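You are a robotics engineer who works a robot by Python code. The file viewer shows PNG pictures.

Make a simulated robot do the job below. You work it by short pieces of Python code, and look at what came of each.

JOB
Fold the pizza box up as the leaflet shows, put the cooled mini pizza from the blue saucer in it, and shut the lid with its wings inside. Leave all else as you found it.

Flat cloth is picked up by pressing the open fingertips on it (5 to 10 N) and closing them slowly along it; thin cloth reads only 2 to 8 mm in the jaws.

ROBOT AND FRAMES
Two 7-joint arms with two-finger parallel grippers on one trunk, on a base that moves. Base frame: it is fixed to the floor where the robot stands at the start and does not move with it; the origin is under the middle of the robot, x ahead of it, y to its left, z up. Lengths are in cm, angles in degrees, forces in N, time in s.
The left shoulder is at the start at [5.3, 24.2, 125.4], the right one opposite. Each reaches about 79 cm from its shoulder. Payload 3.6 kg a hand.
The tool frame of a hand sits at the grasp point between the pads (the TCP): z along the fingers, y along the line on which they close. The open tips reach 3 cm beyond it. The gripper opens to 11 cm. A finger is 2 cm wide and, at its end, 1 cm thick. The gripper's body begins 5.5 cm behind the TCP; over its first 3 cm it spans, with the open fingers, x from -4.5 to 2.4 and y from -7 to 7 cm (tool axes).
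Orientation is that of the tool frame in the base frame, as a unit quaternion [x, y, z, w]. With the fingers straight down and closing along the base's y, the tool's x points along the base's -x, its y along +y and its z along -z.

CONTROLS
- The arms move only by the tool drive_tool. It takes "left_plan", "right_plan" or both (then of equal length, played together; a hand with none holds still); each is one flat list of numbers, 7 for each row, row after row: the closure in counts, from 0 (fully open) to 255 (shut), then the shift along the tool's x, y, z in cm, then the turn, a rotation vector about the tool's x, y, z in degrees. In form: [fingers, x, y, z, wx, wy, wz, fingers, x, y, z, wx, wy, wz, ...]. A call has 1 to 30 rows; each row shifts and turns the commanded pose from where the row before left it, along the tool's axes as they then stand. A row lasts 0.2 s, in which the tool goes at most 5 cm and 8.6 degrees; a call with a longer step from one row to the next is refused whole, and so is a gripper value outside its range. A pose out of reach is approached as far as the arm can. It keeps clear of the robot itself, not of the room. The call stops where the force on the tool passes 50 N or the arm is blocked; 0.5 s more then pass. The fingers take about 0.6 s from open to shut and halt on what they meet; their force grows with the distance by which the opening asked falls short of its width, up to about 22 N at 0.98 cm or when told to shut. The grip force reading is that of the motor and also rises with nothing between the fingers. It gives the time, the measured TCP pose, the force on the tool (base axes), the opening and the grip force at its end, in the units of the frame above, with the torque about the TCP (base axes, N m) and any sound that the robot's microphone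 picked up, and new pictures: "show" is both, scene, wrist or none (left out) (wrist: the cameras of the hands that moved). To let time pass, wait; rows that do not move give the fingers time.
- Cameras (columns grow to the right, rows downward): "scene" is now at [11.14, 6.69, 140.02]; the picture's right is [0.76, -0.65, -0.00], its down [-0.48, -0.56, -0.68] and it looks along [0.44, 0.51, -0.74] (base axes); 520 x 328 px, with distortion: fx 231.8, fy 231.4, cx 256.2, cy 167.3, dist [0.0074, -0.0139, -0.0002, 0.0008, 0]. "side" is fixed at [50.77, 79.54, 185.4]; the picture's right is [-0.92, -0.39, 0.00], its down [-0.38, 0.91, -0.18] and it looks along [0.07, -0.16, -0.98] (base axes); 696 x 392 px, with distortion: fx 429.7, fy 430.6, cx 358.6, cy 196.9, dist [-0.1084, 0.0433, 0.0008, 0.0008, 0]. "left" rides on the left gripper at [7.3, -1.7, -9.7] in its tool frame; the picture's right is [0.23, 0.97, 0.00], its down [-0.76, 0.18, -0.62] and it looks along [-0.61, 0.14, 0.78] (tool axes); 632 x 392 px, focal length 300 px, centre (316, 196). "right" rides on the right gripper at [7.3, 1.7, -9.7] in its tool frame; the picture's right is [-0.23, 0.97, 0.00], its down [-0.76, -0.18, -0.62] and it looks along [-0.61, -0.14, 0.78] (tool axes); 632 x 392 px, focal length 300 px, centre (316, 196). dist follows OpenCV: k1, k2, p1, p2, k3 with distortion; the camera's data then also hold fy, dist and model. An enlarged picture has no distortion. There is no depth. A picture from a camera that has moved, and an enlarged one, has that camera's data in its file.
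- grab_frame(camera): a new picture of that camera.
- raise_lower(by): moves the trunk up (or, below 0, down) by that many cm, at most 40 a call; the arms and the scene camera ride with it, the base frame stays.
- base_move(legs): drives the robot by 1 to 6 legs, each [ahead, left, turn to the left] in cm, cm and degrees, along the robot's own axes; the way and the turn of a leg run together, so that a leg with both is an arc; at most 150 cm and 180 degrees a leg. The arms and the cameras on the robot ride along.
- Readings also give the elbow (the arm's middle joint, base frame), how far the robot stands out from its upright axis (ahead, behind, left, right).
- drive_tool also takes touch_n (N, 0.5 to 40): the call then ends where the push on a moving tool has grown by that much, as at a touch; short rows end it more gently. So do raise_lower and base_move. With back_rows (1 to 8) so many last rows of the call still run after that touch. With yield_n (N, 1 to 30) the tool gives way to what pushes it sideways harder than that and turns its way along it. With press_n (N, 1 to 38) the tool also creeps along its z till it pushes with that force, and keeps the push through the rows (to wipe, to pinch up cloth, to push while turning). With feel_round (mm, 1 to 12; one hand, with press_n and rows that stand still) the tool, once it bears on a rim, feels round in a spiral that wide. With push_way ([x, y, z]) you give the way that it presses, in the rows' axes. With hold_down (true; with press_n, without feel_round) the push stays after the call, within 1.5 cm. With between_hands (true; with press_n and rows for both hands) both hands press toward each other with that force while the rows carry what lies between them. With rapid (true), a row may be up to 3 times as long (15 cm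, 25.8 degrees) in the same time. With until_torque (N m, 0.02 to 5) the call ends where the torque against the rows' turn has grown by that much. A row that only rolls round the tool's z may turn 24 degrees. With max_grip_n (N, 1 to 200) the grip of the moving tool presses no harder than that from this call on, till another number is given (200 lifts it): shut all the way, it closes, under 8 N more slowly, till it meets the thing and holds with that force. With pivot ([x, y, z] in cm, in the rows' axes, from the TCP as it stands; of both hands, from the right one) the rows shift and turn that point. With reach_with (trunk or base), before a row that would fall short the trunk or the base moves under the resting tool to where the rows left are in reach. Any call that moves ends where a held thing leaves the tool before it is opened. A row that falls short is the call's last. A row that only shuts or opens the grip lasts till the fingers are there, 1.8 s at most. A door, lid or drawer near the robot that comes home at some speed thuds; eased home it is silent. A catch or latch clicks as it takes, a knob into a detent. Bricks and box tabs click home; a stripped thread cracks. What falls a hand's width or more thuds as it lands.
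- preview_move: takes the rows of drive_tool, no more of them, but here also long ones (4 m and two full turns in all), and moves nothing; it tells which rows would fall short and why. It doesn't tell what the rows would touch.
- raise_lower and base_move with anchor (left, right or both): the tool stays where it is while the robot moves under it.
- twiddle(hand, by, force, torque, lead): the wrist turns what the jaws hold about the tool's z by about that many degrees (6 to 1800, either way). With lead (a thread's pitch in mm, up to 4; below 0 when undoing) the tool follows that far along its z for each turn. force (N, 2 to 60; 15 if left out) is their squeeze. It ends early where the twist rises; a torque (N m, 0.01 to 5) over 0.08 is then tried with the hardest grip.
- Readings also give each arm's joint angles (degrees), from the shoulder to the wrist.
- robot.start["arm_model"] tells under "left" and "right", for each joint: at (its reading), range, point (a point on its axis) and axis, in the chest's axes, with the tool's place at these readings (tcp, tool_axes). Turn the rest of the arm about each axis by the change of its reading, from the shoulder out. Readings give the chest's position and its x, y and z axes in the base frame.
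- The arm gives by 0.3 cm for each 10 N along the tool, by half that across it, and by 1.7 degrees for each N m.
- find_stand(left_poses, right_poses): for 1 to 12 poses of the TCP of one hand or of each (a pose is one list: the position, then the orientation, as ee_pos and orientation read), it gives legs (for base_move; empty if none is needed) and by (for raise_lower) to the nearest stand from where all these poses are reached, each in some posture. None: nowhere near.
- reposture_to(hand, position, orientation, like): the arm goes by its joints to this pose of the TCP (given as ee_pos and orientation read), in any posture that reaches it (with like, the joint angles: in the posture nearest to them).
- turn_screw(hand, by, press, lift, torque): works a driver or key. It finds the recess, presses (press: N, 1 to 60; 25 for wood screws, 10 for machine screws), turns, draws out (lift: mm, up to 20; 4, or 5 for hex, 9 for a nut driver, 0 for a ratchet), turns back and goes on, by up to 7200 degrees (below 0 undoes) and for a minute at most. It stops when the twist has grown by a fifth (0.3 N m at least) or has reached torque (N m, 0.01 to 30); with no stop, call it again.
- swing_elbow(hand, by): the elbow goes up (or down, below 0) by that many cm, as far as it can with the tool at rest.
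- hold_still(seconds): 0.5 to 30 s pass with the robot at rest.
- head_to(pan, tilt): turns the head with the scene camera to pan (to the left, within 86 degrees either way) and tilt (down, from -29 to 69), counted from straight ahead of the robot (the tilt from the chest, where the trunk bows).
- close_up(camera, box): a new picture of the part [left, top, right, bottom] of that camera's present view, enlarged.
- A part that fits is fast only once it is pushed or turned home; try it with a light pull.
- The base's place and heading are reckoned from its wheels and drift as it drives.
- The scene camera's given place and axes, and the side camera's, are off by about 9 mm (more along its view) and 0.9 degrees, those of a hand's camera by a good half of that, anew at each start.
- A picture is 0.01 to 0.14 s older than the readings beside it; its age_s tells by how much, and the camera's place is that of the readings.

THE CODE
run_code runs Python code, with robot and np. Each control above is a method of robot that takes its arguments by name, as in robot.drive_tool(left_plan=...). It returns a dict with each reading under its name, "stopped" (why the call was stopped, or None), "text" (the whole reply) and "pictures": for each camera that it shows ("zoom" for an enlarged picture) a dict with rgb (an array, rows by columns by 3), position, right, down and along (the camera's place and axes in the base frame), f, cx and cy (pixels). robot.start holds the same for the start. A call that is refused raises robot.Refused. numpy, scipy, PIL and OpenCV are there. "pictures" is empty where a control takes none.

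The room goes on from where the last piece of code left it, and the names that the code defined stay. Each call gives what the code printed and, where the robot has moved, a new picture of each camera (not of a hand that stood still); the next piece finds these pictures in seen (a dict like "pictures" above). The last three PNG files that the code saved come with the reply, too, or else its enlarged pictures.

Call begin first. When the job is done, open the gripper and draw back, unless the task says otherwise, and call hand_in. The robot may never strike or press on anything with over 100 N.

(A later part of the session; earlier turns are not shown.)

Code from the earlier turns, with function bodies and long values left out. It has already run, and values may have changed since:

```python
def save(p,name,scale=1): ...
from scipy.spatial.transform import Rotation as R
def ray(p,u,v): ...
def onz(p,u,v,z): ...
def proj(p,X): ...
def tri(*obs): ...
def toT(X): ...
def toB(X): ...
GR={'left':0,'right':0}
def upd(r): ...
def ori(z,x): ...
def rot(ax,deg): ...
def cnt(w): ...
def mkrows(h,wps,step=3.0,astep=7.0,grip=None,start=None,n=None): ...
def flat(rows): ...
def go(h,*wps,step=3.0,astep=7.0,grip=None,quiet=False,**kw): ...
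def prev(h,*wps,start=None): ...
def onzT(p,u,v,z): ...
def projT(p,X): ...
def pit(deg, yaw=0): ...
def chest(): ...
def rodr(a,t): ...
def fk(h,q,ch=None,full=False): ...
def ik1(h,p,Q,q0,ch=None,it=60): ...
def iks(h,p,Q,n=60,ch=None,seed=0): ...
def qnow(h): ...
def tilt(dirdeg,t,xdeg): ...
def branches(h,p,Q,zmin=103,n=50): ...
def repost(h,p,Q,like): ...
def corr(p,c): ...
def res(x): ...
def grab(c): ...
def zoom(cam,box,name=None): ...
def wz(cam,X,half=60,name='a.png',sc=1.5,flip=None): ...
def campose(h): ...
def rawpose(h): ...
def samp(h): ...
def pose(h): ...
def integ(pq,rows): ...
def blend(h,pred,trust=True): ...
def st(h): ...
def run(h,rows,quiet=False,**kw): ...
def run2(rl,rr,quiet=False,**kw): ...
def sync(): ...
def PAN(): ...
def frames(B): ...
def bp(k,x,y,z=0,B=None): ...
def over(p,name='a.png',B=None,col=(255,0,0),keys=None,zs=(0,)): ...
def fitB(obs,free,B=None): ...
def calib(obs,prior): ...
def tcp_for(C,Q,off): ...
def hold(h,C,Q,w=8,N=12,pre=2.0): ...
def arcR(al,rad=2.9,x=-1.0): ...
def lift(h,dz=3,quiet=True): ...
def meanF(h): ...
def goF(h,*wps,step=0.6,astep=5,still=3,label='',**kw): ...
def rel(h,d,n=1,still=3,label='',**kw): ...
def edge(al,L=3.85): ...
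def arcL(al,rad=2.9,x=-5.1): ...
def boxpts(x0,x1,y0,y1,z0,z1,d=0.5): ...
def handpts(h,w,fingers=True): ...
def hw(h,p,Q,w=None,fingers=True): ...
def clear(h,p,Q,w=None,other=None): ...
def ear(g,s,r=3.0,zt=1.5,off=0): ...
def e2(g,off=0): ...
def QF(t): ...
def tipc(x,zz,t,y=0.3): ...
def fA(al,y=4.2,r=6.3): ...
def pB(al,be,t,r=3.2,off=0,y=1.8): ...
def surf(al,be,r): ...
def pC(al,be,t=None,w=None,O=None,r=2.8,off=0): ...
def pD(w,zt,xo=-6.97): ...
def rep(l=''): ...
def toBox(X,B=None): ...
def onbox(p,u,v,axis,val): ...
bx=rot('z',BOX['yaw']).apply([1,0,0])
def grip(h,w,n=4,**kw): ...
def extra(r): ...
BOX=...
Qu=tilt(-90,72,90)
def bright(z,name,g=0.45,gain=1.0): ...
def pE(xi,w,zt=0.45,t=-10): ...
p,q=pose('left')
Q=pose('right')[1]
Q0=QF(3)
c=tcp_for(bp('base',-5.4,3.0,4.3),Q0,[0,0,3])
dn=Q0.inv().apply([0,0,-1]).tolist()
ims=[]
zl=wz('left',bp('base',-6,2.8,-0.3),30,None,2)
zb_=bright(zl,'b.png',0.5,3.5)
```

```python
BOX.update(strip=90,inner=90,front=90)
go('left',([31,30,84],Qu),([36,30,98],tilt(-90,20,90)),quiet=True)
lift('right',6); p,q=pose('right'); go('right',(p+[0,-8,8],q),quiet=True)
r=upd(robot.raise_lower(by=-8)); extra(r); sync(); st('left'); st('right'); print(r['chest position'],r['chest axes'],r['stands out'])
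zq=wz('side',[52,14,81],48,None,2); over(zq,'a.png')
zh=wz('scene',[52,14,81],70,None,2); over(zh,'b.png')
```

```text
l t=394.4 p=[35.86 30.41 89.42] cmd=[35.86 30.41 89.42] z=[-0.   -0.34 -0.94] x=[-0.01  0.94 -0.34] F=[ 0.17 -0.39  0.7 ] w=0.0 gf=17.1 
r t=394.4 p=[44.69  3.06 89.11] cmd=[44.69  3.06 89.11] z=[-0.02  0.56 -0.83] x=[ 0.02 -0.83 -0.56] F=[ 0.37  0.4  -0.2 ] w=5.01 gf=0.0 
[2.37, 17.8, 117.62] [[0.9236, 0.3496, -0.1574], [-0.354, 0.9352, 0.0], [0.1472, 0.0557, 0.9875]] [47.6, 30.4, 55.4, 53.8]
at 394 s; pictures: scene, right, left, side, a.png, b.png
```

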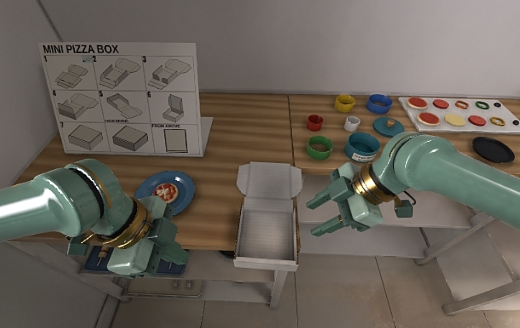

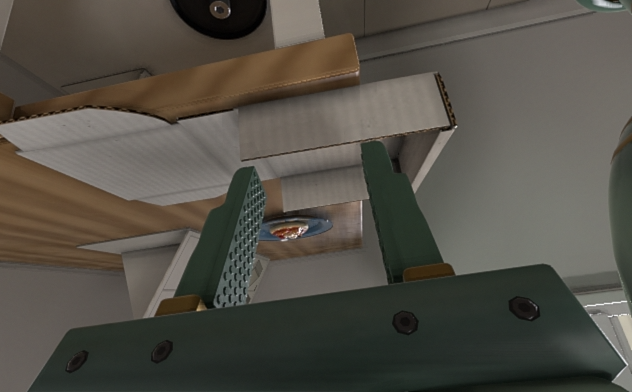

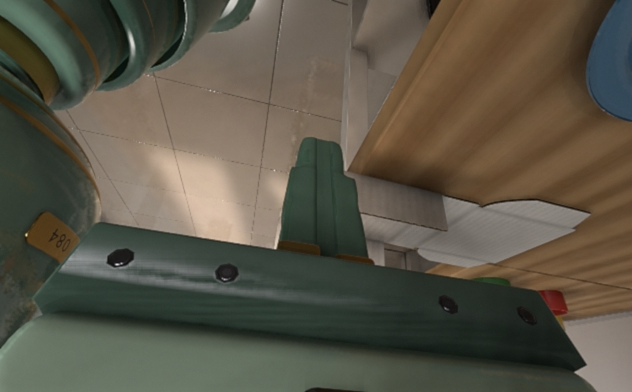

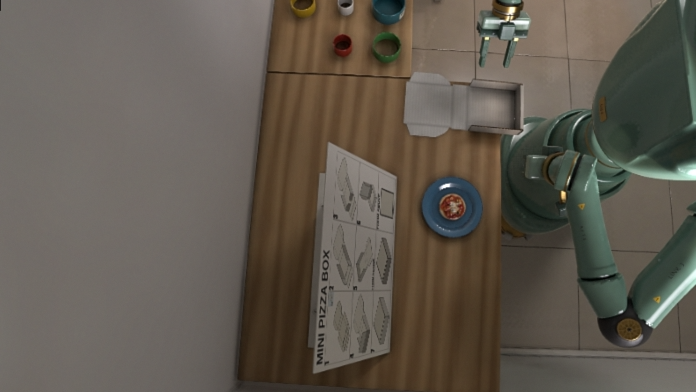

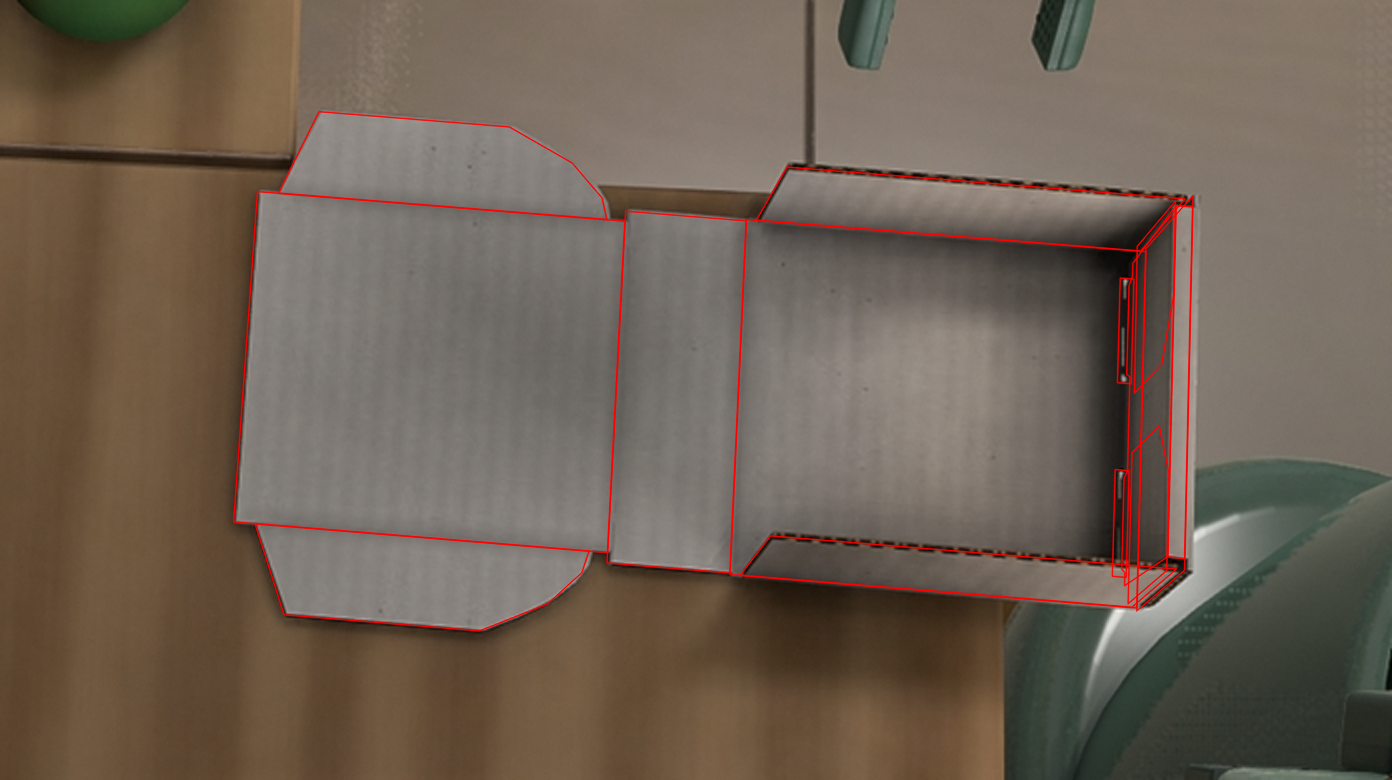

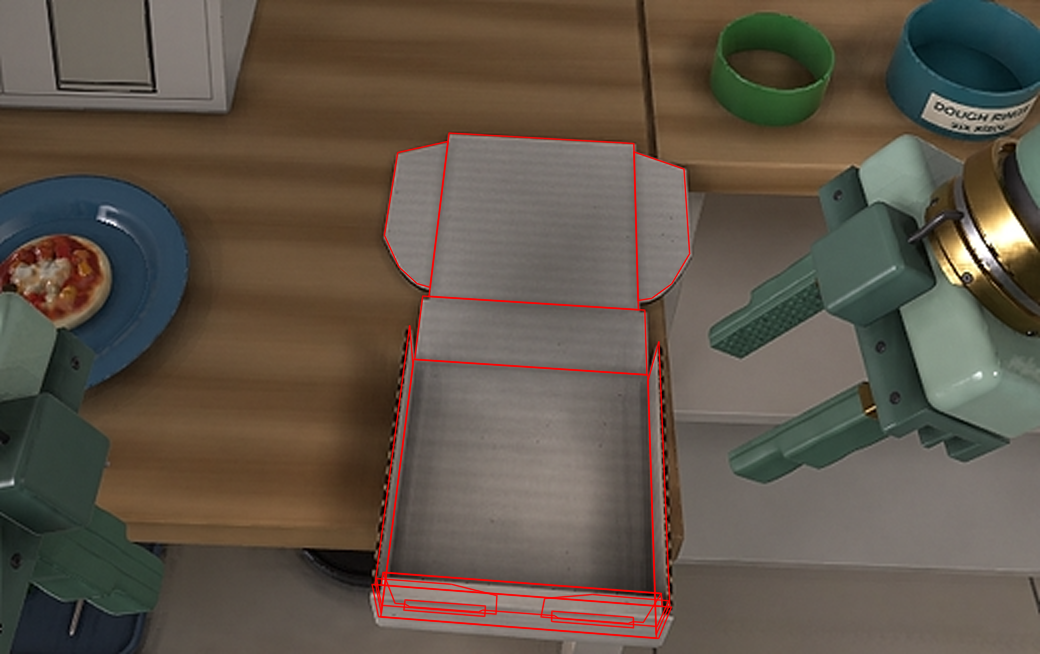

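```python
QL=rot('z',BOX['yaw'])*tilt(-90,25,90); Ch=bp('base',16.3,0.8); th=tcp_for(Ch,QL,[1,0,3])
QR=rot('z',BOX['yaw'])*tilt(90,30,-90)
def arcW(al,s,Q,rad=2.35,x=16.0):
    a=np.radians(al); return tcp_for(bp('base',x,s*(5.75+rad*np.cos(a)),-0.15+rad*np.sin(a)),Q,[-1,0,3])
s0=tcp_for(bp('base',15.8,-8.0,-2.2),QR,[-1,0,3])
prev('left',([45,28,95],QL),(th+[0,0,6],QL),(th,QL)); prev('right',(s0+[0,-3,8],QR),(s0+[0,-3,0],QR),(s0,QR),(arcW(137,-1,QR),QR))
print(clear('right',arcW(137,-1,QR),QR,0,other=(th,QL)))
go('left',([45,28,95],QL,cnt(6)),(th+[0,0,6],QL),quiet=True)
hold('left',Ch,QL,w=6,N=15)
go('right',(s0+[-2,-3,8],QR,255),(s0+[-1,-3,0],QR),(s0+[0,-2,0],QR),quiet=True)
goF('right',(s0,QR),label='under')
for al in(-10,25,60,90,115):
    goF('right',(arcW(al-15,-1,QR),QR),(arcW(al,-1,QR),QR),label=al)
goF('right',(arcW(125,-1,QR),QR),(arcW(133,-1,QR),QR),label=133)
z1_=wz('scene',bp('base',16,-3,1),36,None,2); over(z1_,'b.png',dict(BOX,wingR=130))
goF('right',(arcW(110,-1,QR),QR),(arcW(88,-1,QR),QR),(arcW(85,-1,QR)+[0,-2.5,0],QR),label='back')
z=wz('scene',bp('base',16,-3,1),36,None,2); over(z,'a.png',dict(BOX,wingR=90))
```

```text
every row is in reach
every row is in reach
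(3.1, 86.7)
   >> stopped in row 6 (left hand): the force on the tool changed by as much as was asked; the commanded pose now lies on the row's line, as far along as the tool got
l t=401.8 p=[59.82 14.42 83.38] cmd=[59.81 14.42 83.09] z=[-0.02 -0.43 -0.9 ] x=[ 0.04  0.9  -0.43] F=[ 0.5  -0.09 14.6 ] w=5.98 gf=0.1 
under r [58.71  2.9  80.14] cmd [58.8   2.82 80.21] F [-0.22  0.07  0.08] other [ 0.11  0.3  14.54] 
-10 r [59.11  2.65 81.73] cmd [59.03  2.72 81.87] F [-0.84 -1.75 -3.55] other [-0.08  2.36 15.18] 
25 r [59.02  2.95 83.17] cmd [59.04  2.91 83.27] F [-1.44 -2.05 -4.29] other [-0.41  2.18 15.31] 
60 r [59.06  3.86 84.23] cmd [59.08  3.86 84.31] F [ 0.58 -3.44 -4.38] other [-0.99  2.6  15.31] 
90 r [59.12  4.81 84.81] cmd [59.12  5.04 84.63] F [-0.27 -4.6  -0.37] other [-0.4   2.01 15.21] 
115 r [59.14  5.96 84.73] cmd [59.16  6.03 84.41] F [-0.06 -4.76  0.69] other [-0.04  2.18 15.33] 
133 r [59.28  6.46 84.24] cmd [59.18  6.64 84.  ] F [ 0.96 -4.46  2.75] other [ 0.28  2.67 14.71] 
back r [58.94  2.41 84.55] cmd [59.07  2.35 84.6 ] F [ 0.05 -0.13 -0.07] other [-0.03  1.54 14.44]
at 416 s; pictures: scene, right, left, side, b.png, a.png
```

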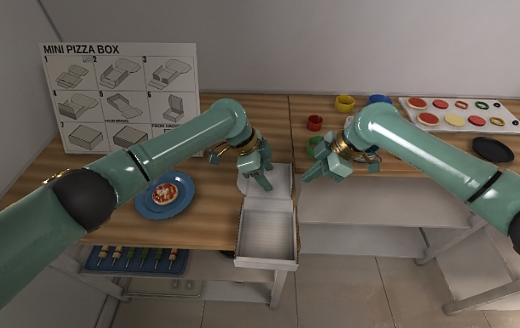

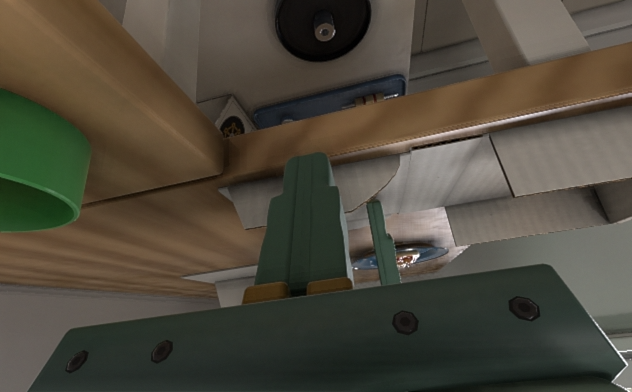

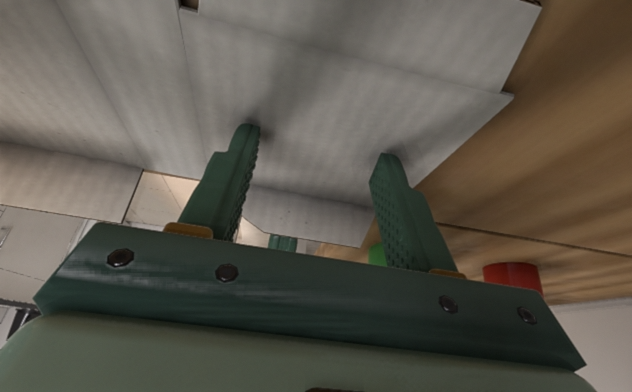

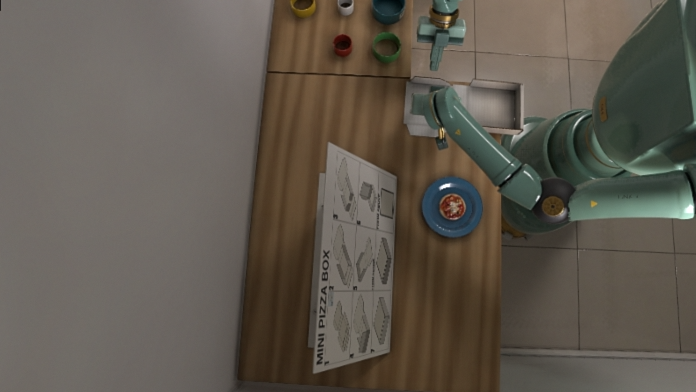

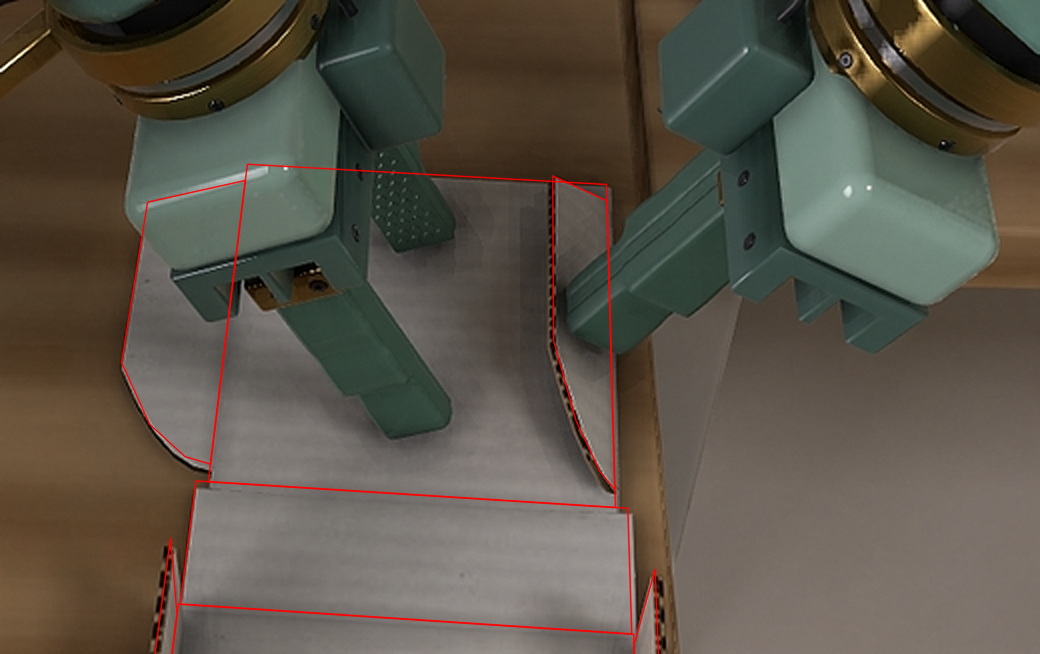

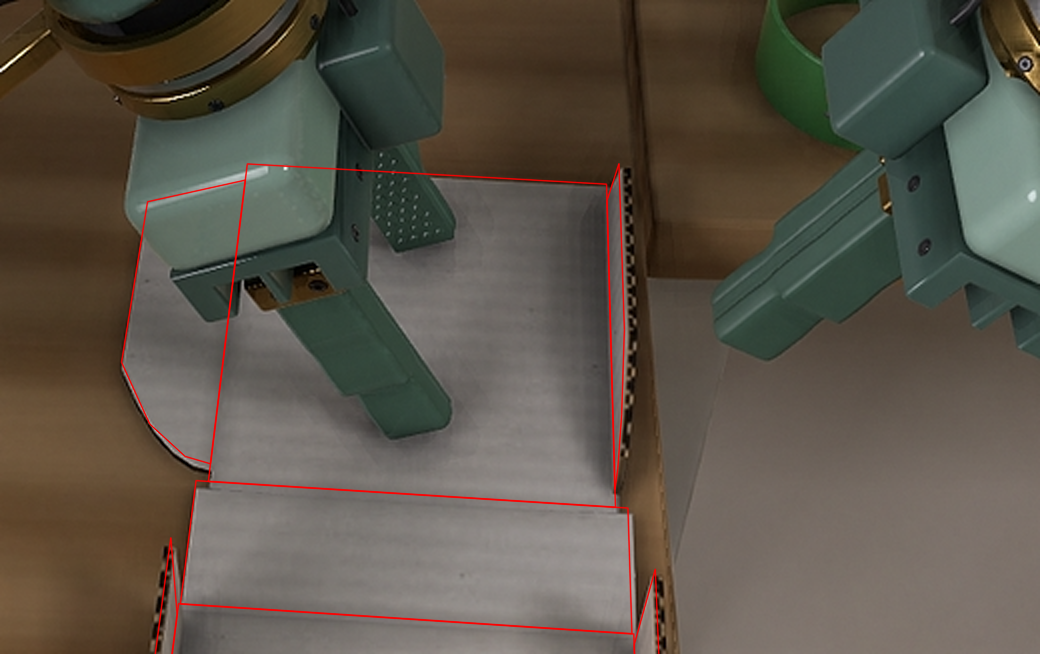

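```python
fitB([(z1_,'wingR',(20.95,-8.75),(547,182))],['wingR'],dict(BOX,wingR=130)); fitB([(z,'wingR',(20.95,-8.75),(621,169))],['wingR'],dict(BOX,wingR=90))
goF('right',(arcW(88,-1,QR),QR),(arcW(110,-1,QR),QR),(arcW(125,-1,QR),QR),(arcW(133,-1,QR),QR),label=133)
for s_ in(2,5,8):
    r=upd(robot.hold_still(seconds=s_)); print(toT(r['right_wrist_force']))
z1_=wz('scene',bp('base',16,-3,1),36,None,2); over(z1_,'b.png',dict(BOX,wingR=130))
goF('right',(arcW(110,-1,QR),QR),(arcW(88,-1,QR),QR),(arcW(85,-1,QR)+[0,-2.5,0],QR),label='back')
z=wz('scene',bp('base',16,-3,1),36,None,2); over(z,'a.png',dict(BOX,wingR=90))
```

```text
{'wingR': 135.06} res [-2. -3.]
{'wingR': 88.26} res [ 0. -6.]
133 r [59.2   6.47 83.97] cmd [59.18  6.64 84.  ] F [-0.74 -5.65  1.52] other [ 0.34  2.64 14.67] 
[-0.76 -5.06  0.6 ]
[-0.8  -3.76  1.4 ]
[-0.1  -4.46  1.2 ]
back r [59.17  2.63 84.64] cmd [59.13  2.41 84.62] F [-0.07  0.01 -0.15] other [-0.06  2.02 15.09]
at 437 s; pictures: scene, side, b.png, a.png
```

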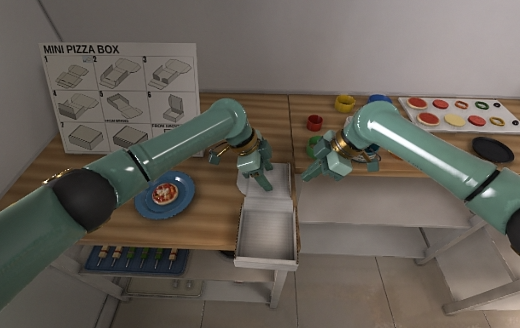

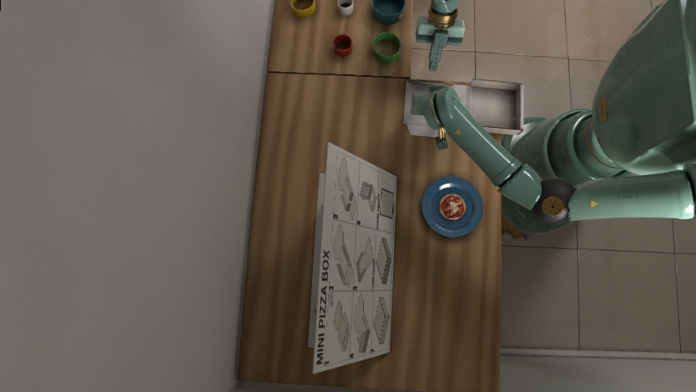

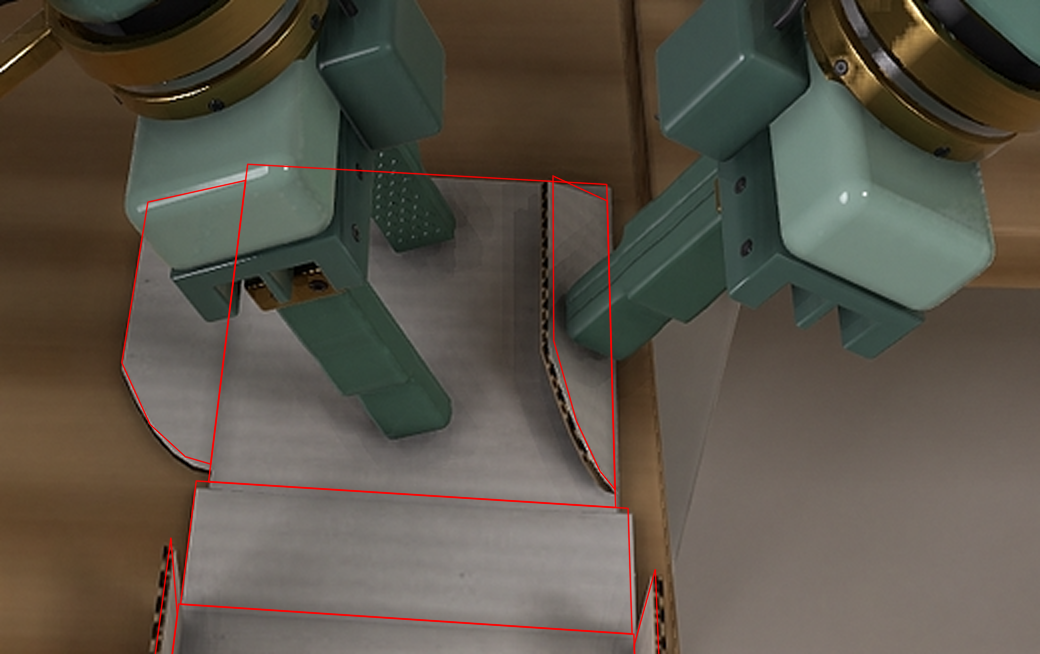

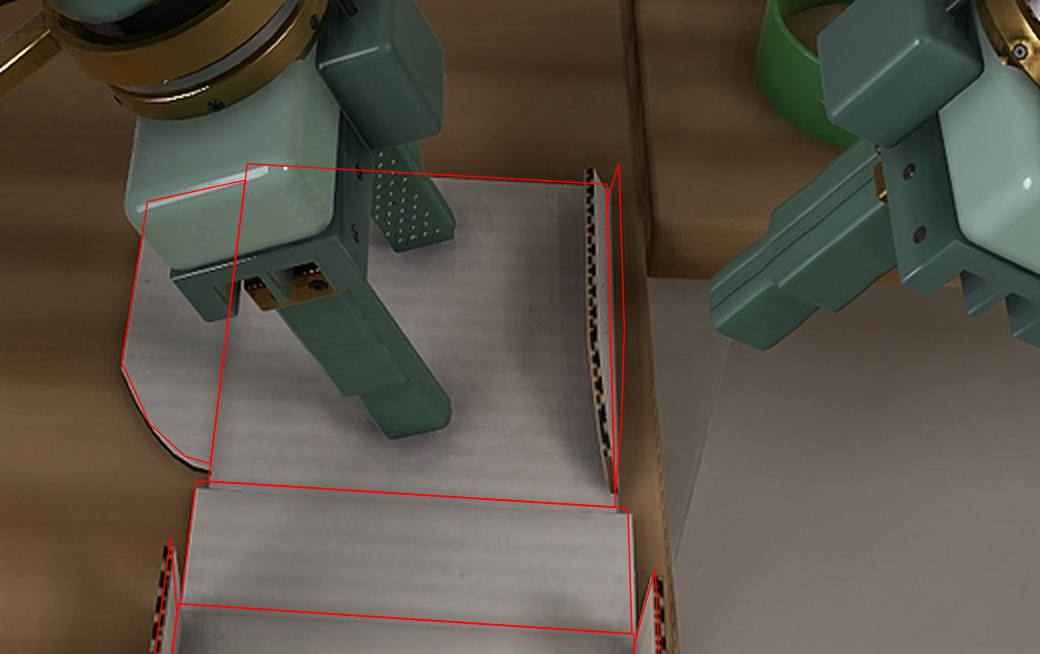

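```python
fitB([(z1_,'wingR',(20.95,-8.75),(541,186))],['wingR'],dict(BOX,wingR=130)); fitB([(z,'wingR',(20.95,-8.75),(585,171))],['wingR'],dict(BOX,wingR=90))
upd(robot.hold_still(seconds=30))
z2=wz('scene',bp('base',16,-3,1),36,None,2); over(z2,'a.png',dict(BOX,wingR=109))
```

```text
{'wingR': 140.25} res [-2. -3.]
{'wingR': 109.86} res [-1. -6.]
at 467 s; pictures: scene, side, a.png
```

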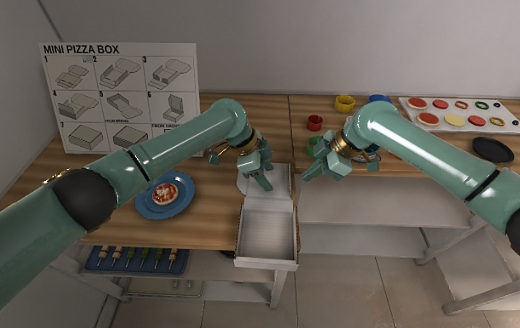

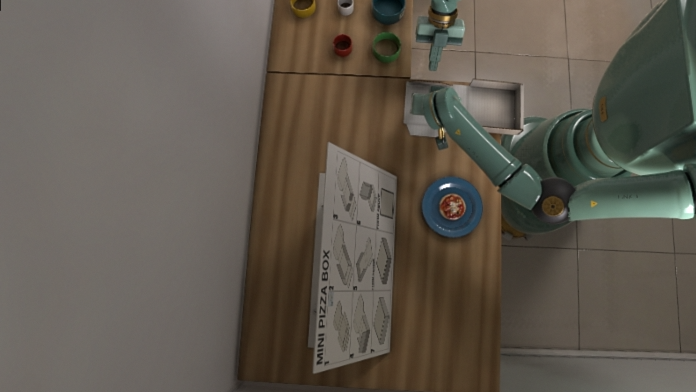

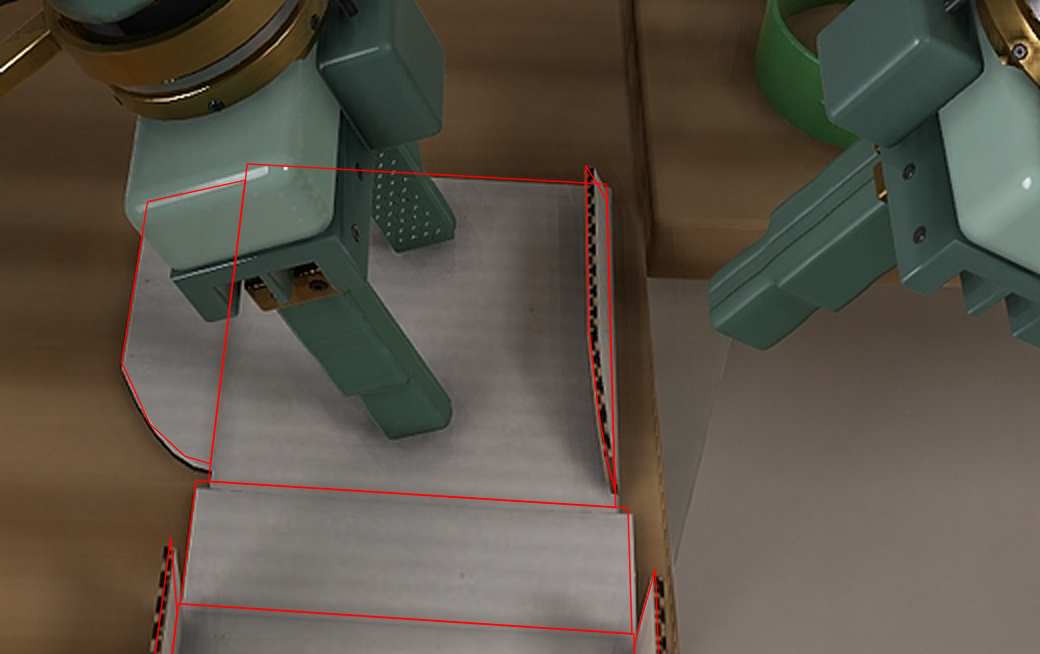

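```python
Q2=rot('z',BOX['yaw'])*tilt(90,20,-90)
def inW(al,off=0):
    a=np.radians(al); ye=-(5.75+3*np.cos(a)); ze=3*np.sin(a)
    return tcp_for(bp('base',17.0,ye+1.06+(ze-1.4)*np.tan(np.radians(20))+off,1.4),Q2,[0,0,3])
print(clear('right',inW(109,0.3),Q2,0),clear('right',inW(109,0.3)+[0,-1.2,3.5],Q2,0))
go('right',(inW(109,0.3)+[0,-4,4],Q2),(inW(109,0.3)+[0,-1,3],Q2),(inW(109,0.3),Q2),step=1,quiet=True)
goF('right',(inW(75),Q2),label=75)
z1_=wz('scene',bp('base',16,-3,1),36,None,2); over(z1_,'b.png',dict(BOX,wingR=75))
goF('right',(inW(109,0.2),Q2),(inW(109,0.2)+[0,-1,3],Q2),(inW(109,0.2)+[0,-6,4],Q2),step=1)
z=wz('scene',bp('base',16,-3,1),36,None,2); over(z,'a.png',dict(BOX,wingR=95))
```

```text
(1.6, 88.9) (4.0, 92.4)
75 r [60.23  7.11 84.56] cmd [60.21  7.15 84.55] F [ 0.78  1.38 -0.25] other [ 0.12  1.44 15.31] 
 r [60.29  3.26 88.45] cmd [60.28  3.14 88.52] F [-0.3  -0.06  0.37] other [ 0.28  1.46 14.83]
at 474 s; pictures: scene, right, side, b.png, a.png
```

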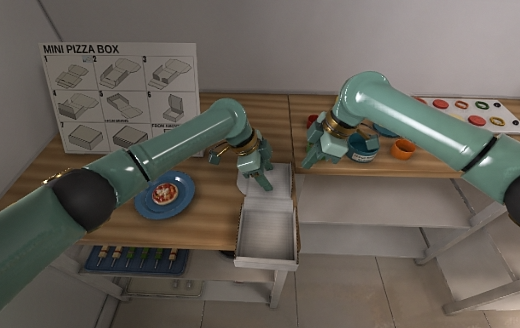

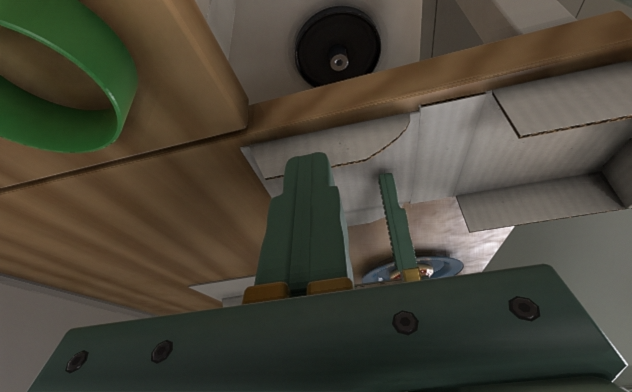

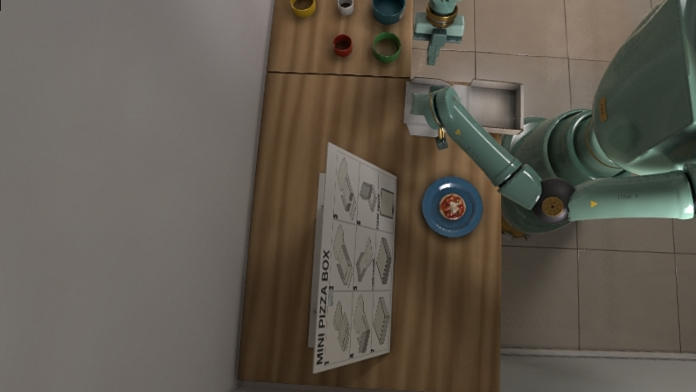

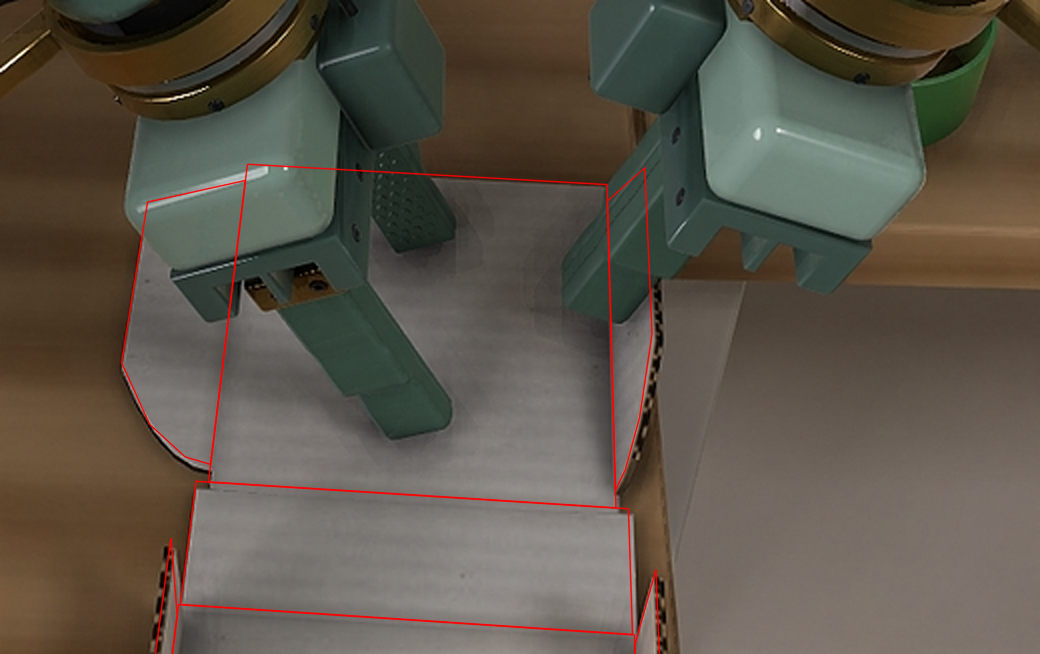

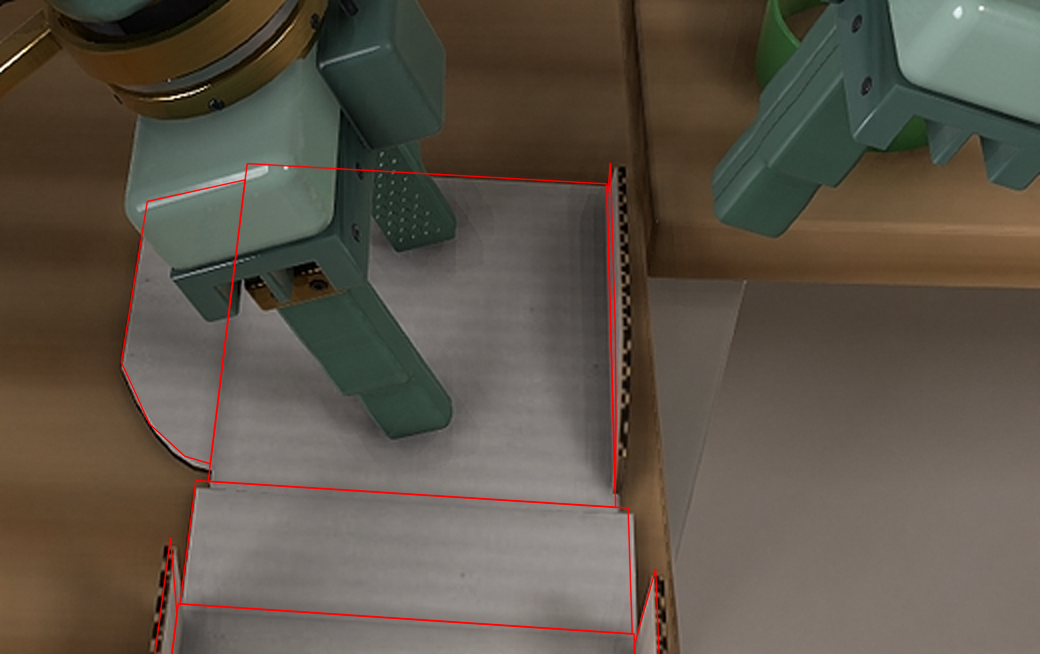

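```python
go('right',(arcW(85,-1,QR)+[0,-2.5,1],QR),quiet=True)
goF('right',(arcW(88,-1,QR),QR),(arcW(110,-1,QR),QR),(arcW(124,-1,QR),QR),label=124)
upd(robot.hold_still(seconds=3))
z1_=wz('scene',bp('base',16,-3,1),36,None,2); over(z1_,'b.png',dict(BOX,wingR=130))
goF('right',(arcW(110,-1,QR),QR),(arcW(88,-1,QR),QR),(arcW(85,-1,QR)+[0,-2.5,0],QR),label='back')
z=wz('scene',bp('base',16,-3,1),36,None,2); over(z,'a.png',dict(BOX,wingR=95))
```

```text
124 r [59.15  6.2  84.18] cmd [59.17  6.35 84.23] F [-2.06 -2.4   1.19] other [ 0.95  1.55 14.86] 
back r [59.16  2.26 84.66] cmd [59.13  2.31 84.63] F [ 0.17 -0.37  0.02] other [ 0.29  1.28 14.93]
at 483 s; pictures: scene, right, side, b.png, a.png
```

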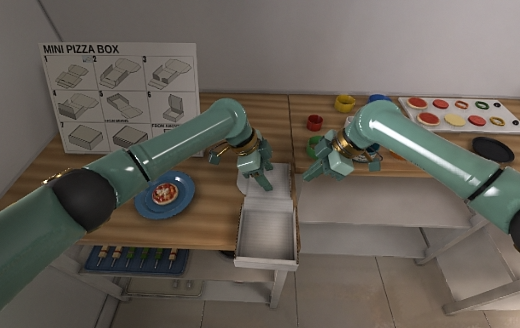

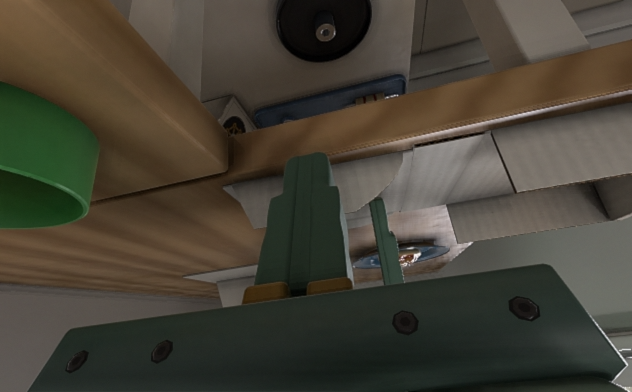

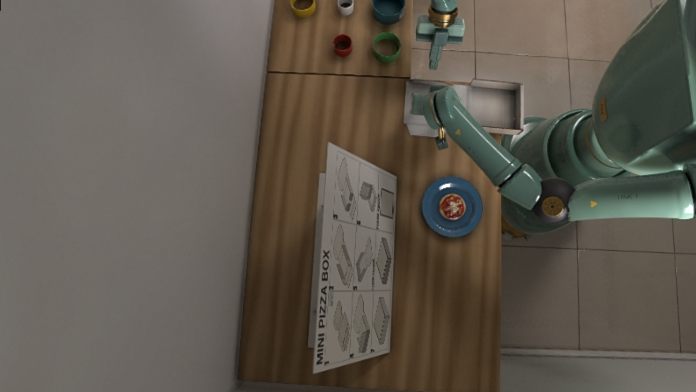

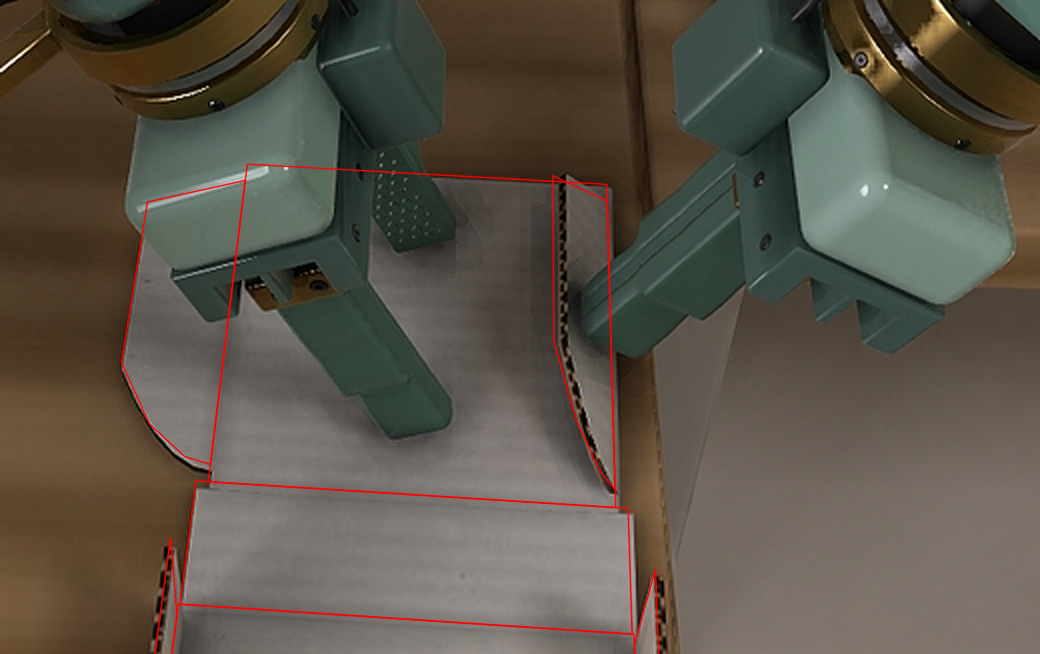

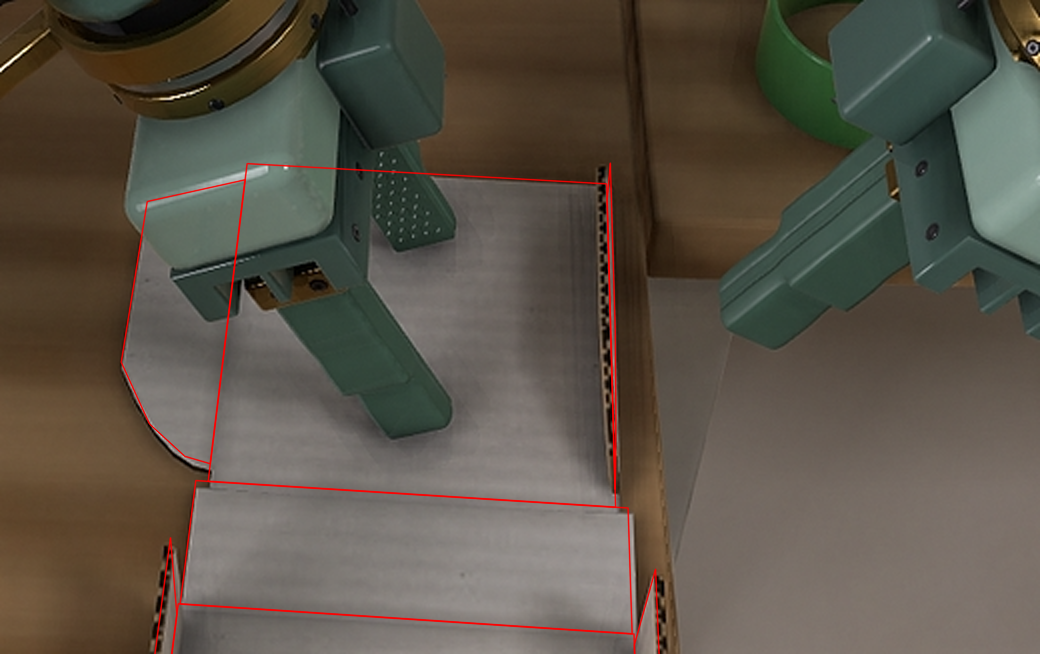

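```python
BOX['wingR']=102
lift('left',5); p,q=pose('left'); go('left',(p+[0,14,3],q,255),quiet=True)
QP=rot('z',BOX['yaw'])*tilt(-90,10,180)
tp=tcp_for(bp('wingR',16.5,-6.75,-0.15),QP,[0,0,3]); print(tp,clear('right',tp,QP,2.6))
prev('right',(tp+[0,-3,6],QP),(tp,QP))
p,q=pose('right'); go('right',(p+[-1,0,6],q),(tp+[0,0,5],QP,cnt(2.6)),quiet=True)
goF('right',(tp,QP),step=0.8)
grip('right',0,n=8,max_grip_n=12)
z=wz('scene',bp('base',14,0,1),50,None,2); over(z,'a.png')
```

```text
[59.74  7.96 84.29] (10.1, 88.5)
every row is in reach
 r [59.66  7.81 84.25] cmd [59.72  7.93 84.28] F [ 0.3   0.06 -0.3 ] other [ 0.04 -0.45 -0.14] 
grip 0 -> 0.23 11.8 [ 0.06 -0.11  0.01]
at 495 s; pictures: scene, right, left, side, a.png
```

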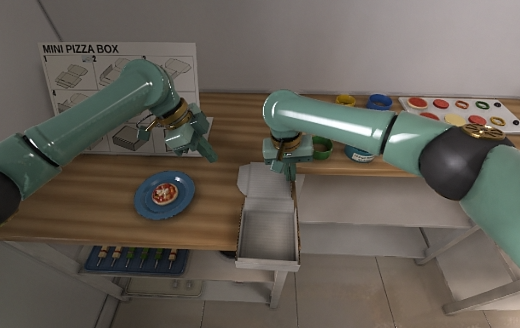

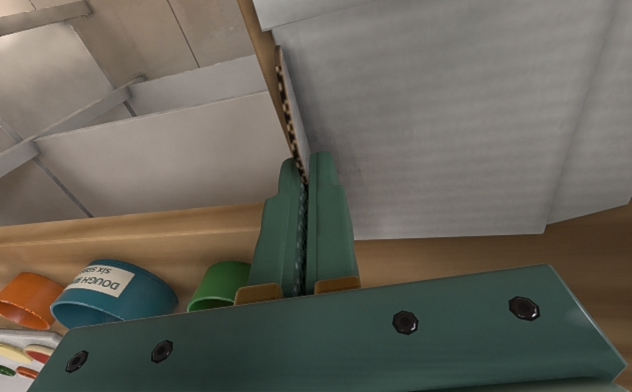

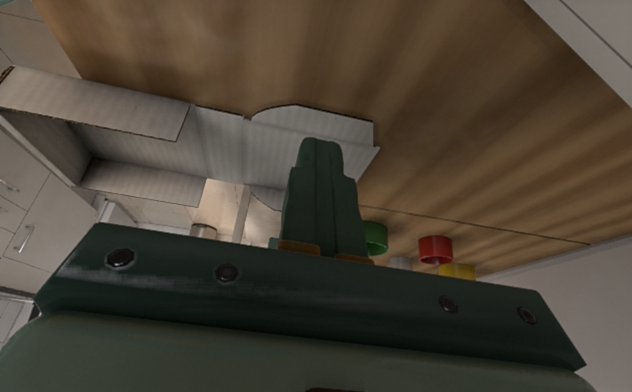

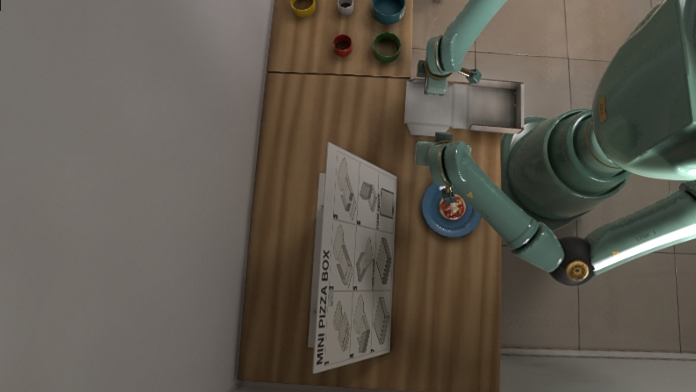

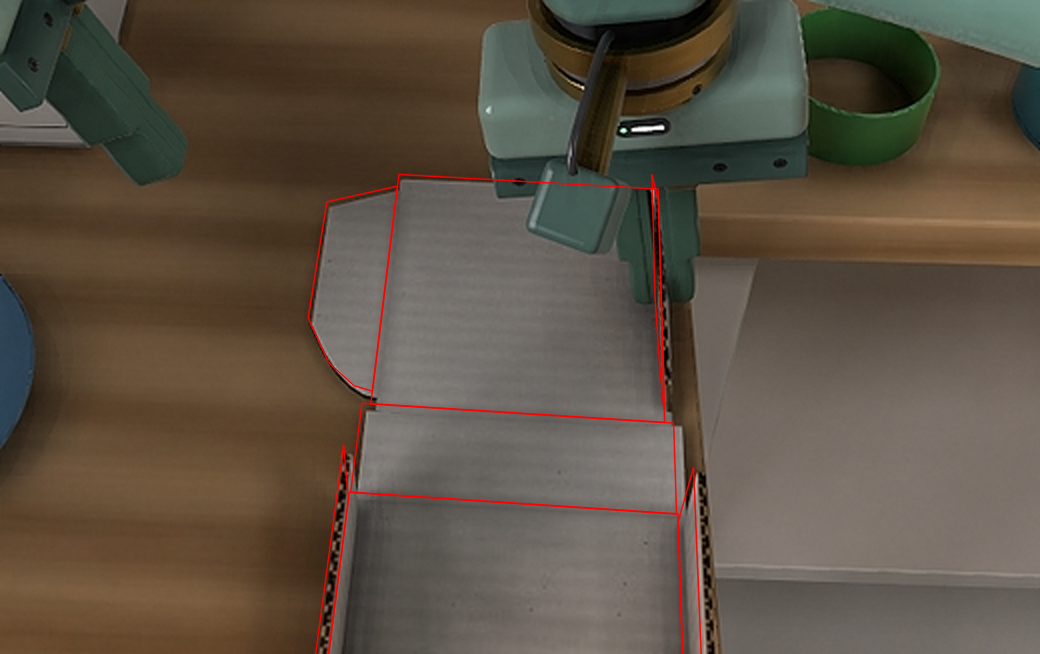

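```python
def about(pq,c,axis,deg):
    Rr=R.from_rotvec(np.radians(deg)*np.array(axis,float)/np.linalg.norm(axis)); return Rr.apply(pq[0]-c)+c,Rr*pq[1]
bx=rot('z',BOX['yaw']).apply([1,0,0]); piv=bp('base',16,-6.2,-0.3); P0=pose('right')
p1,q1=about(P0,piv,bx,17)
goF('right',(p1+[0,0,0.15],q1),step=0.3,astep=2)
QW=rot('z',BOX['yaw'])*tilt(-90,42,90)
low=bp('base',19.0,9.25,-0.12)   # lowest corner, just above the table
tw=tcp_for(low,QW,[1,0,3]); print(tw,clear('left',tw,QW,0),tw+QW.apply([7.3,-1.7,-9.7]),toBox(tw+QW.apply([-1,0,3])))
prev('left',(tw+[0,2.5,5],QW),(tw+[0,2.5,0.3],QW),(tw,QW))
z=wz('left',bp('base',17,7,2),110,None); over(z,'a.png')
z=wz('scene',bp('base',10,3,1),70,None,2); over(z,'b.png')
```

```text
r [59.57  6.58 84.41] cmd [59.63  6.61 84.5 ] F [ 0.05  0.05 -0.28] other [-0.16  0.32  0.02] 
[62.84 23.54 83.11] (11.1, 83.1) [61.61 35.51 85.43] [19.    7.76  1.22]
every row is in reach
at 497 s; pictures: scene, right, side, a.png, b.png
```

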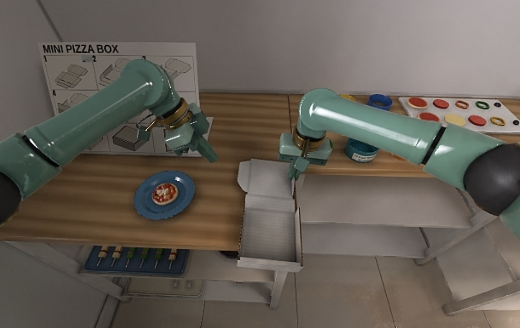

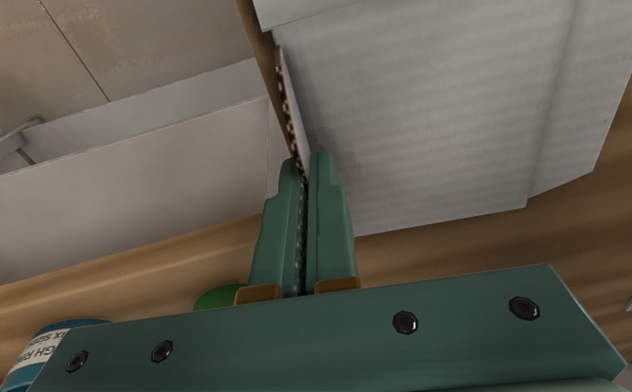

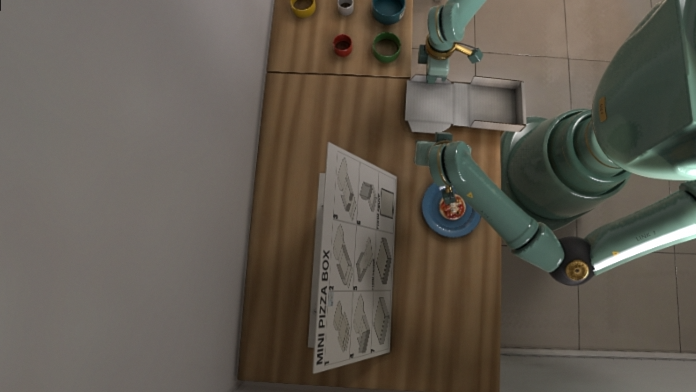

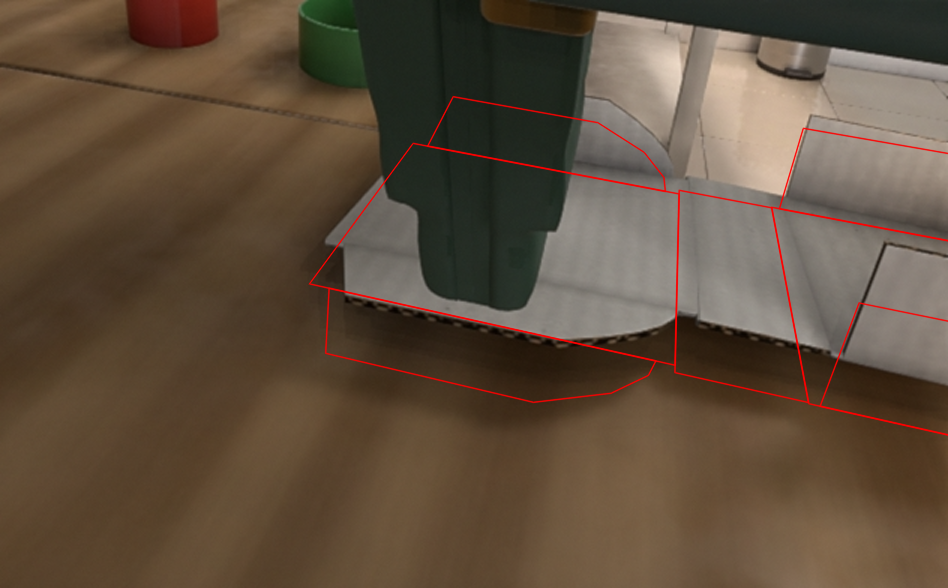

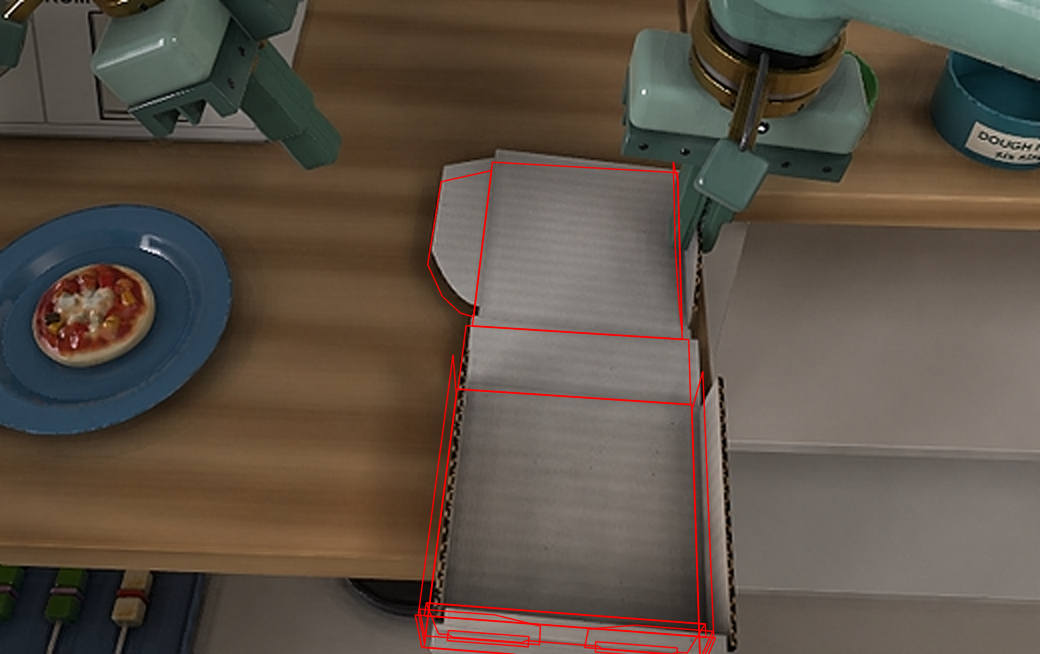

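```python
zl_=wz('left',bp('base',17,7,2),110,None)
print(toBox(toT(tri((zl_,345,294),(z,443,166))[0])))
p2,q2=about(P0,piv,bx,21)
goF('right',(p2+[0,0,0.6],q2),step=0.3,astep=2)
go('left',(tw+[0,3,5],QW),(tw+[0,3,0.4],QW),quiet=True)
z=wz('left',bp('base',17,7,2),110,None); save(z,'a.png')
zh=wz('scene',bp('base',15,6,1),50,None,2); save(zh,'b.png')
```

```text
[20.46  8.43  2.03]
 r [59.71  6.32 84.86] cmd [59.66  6.32 84.93] F [-0.04  0.35  0.01] other [ 0.45 -0.05 -0.27]
at 501 s; pictures: scene, right, left, side, a.png, b.png
```

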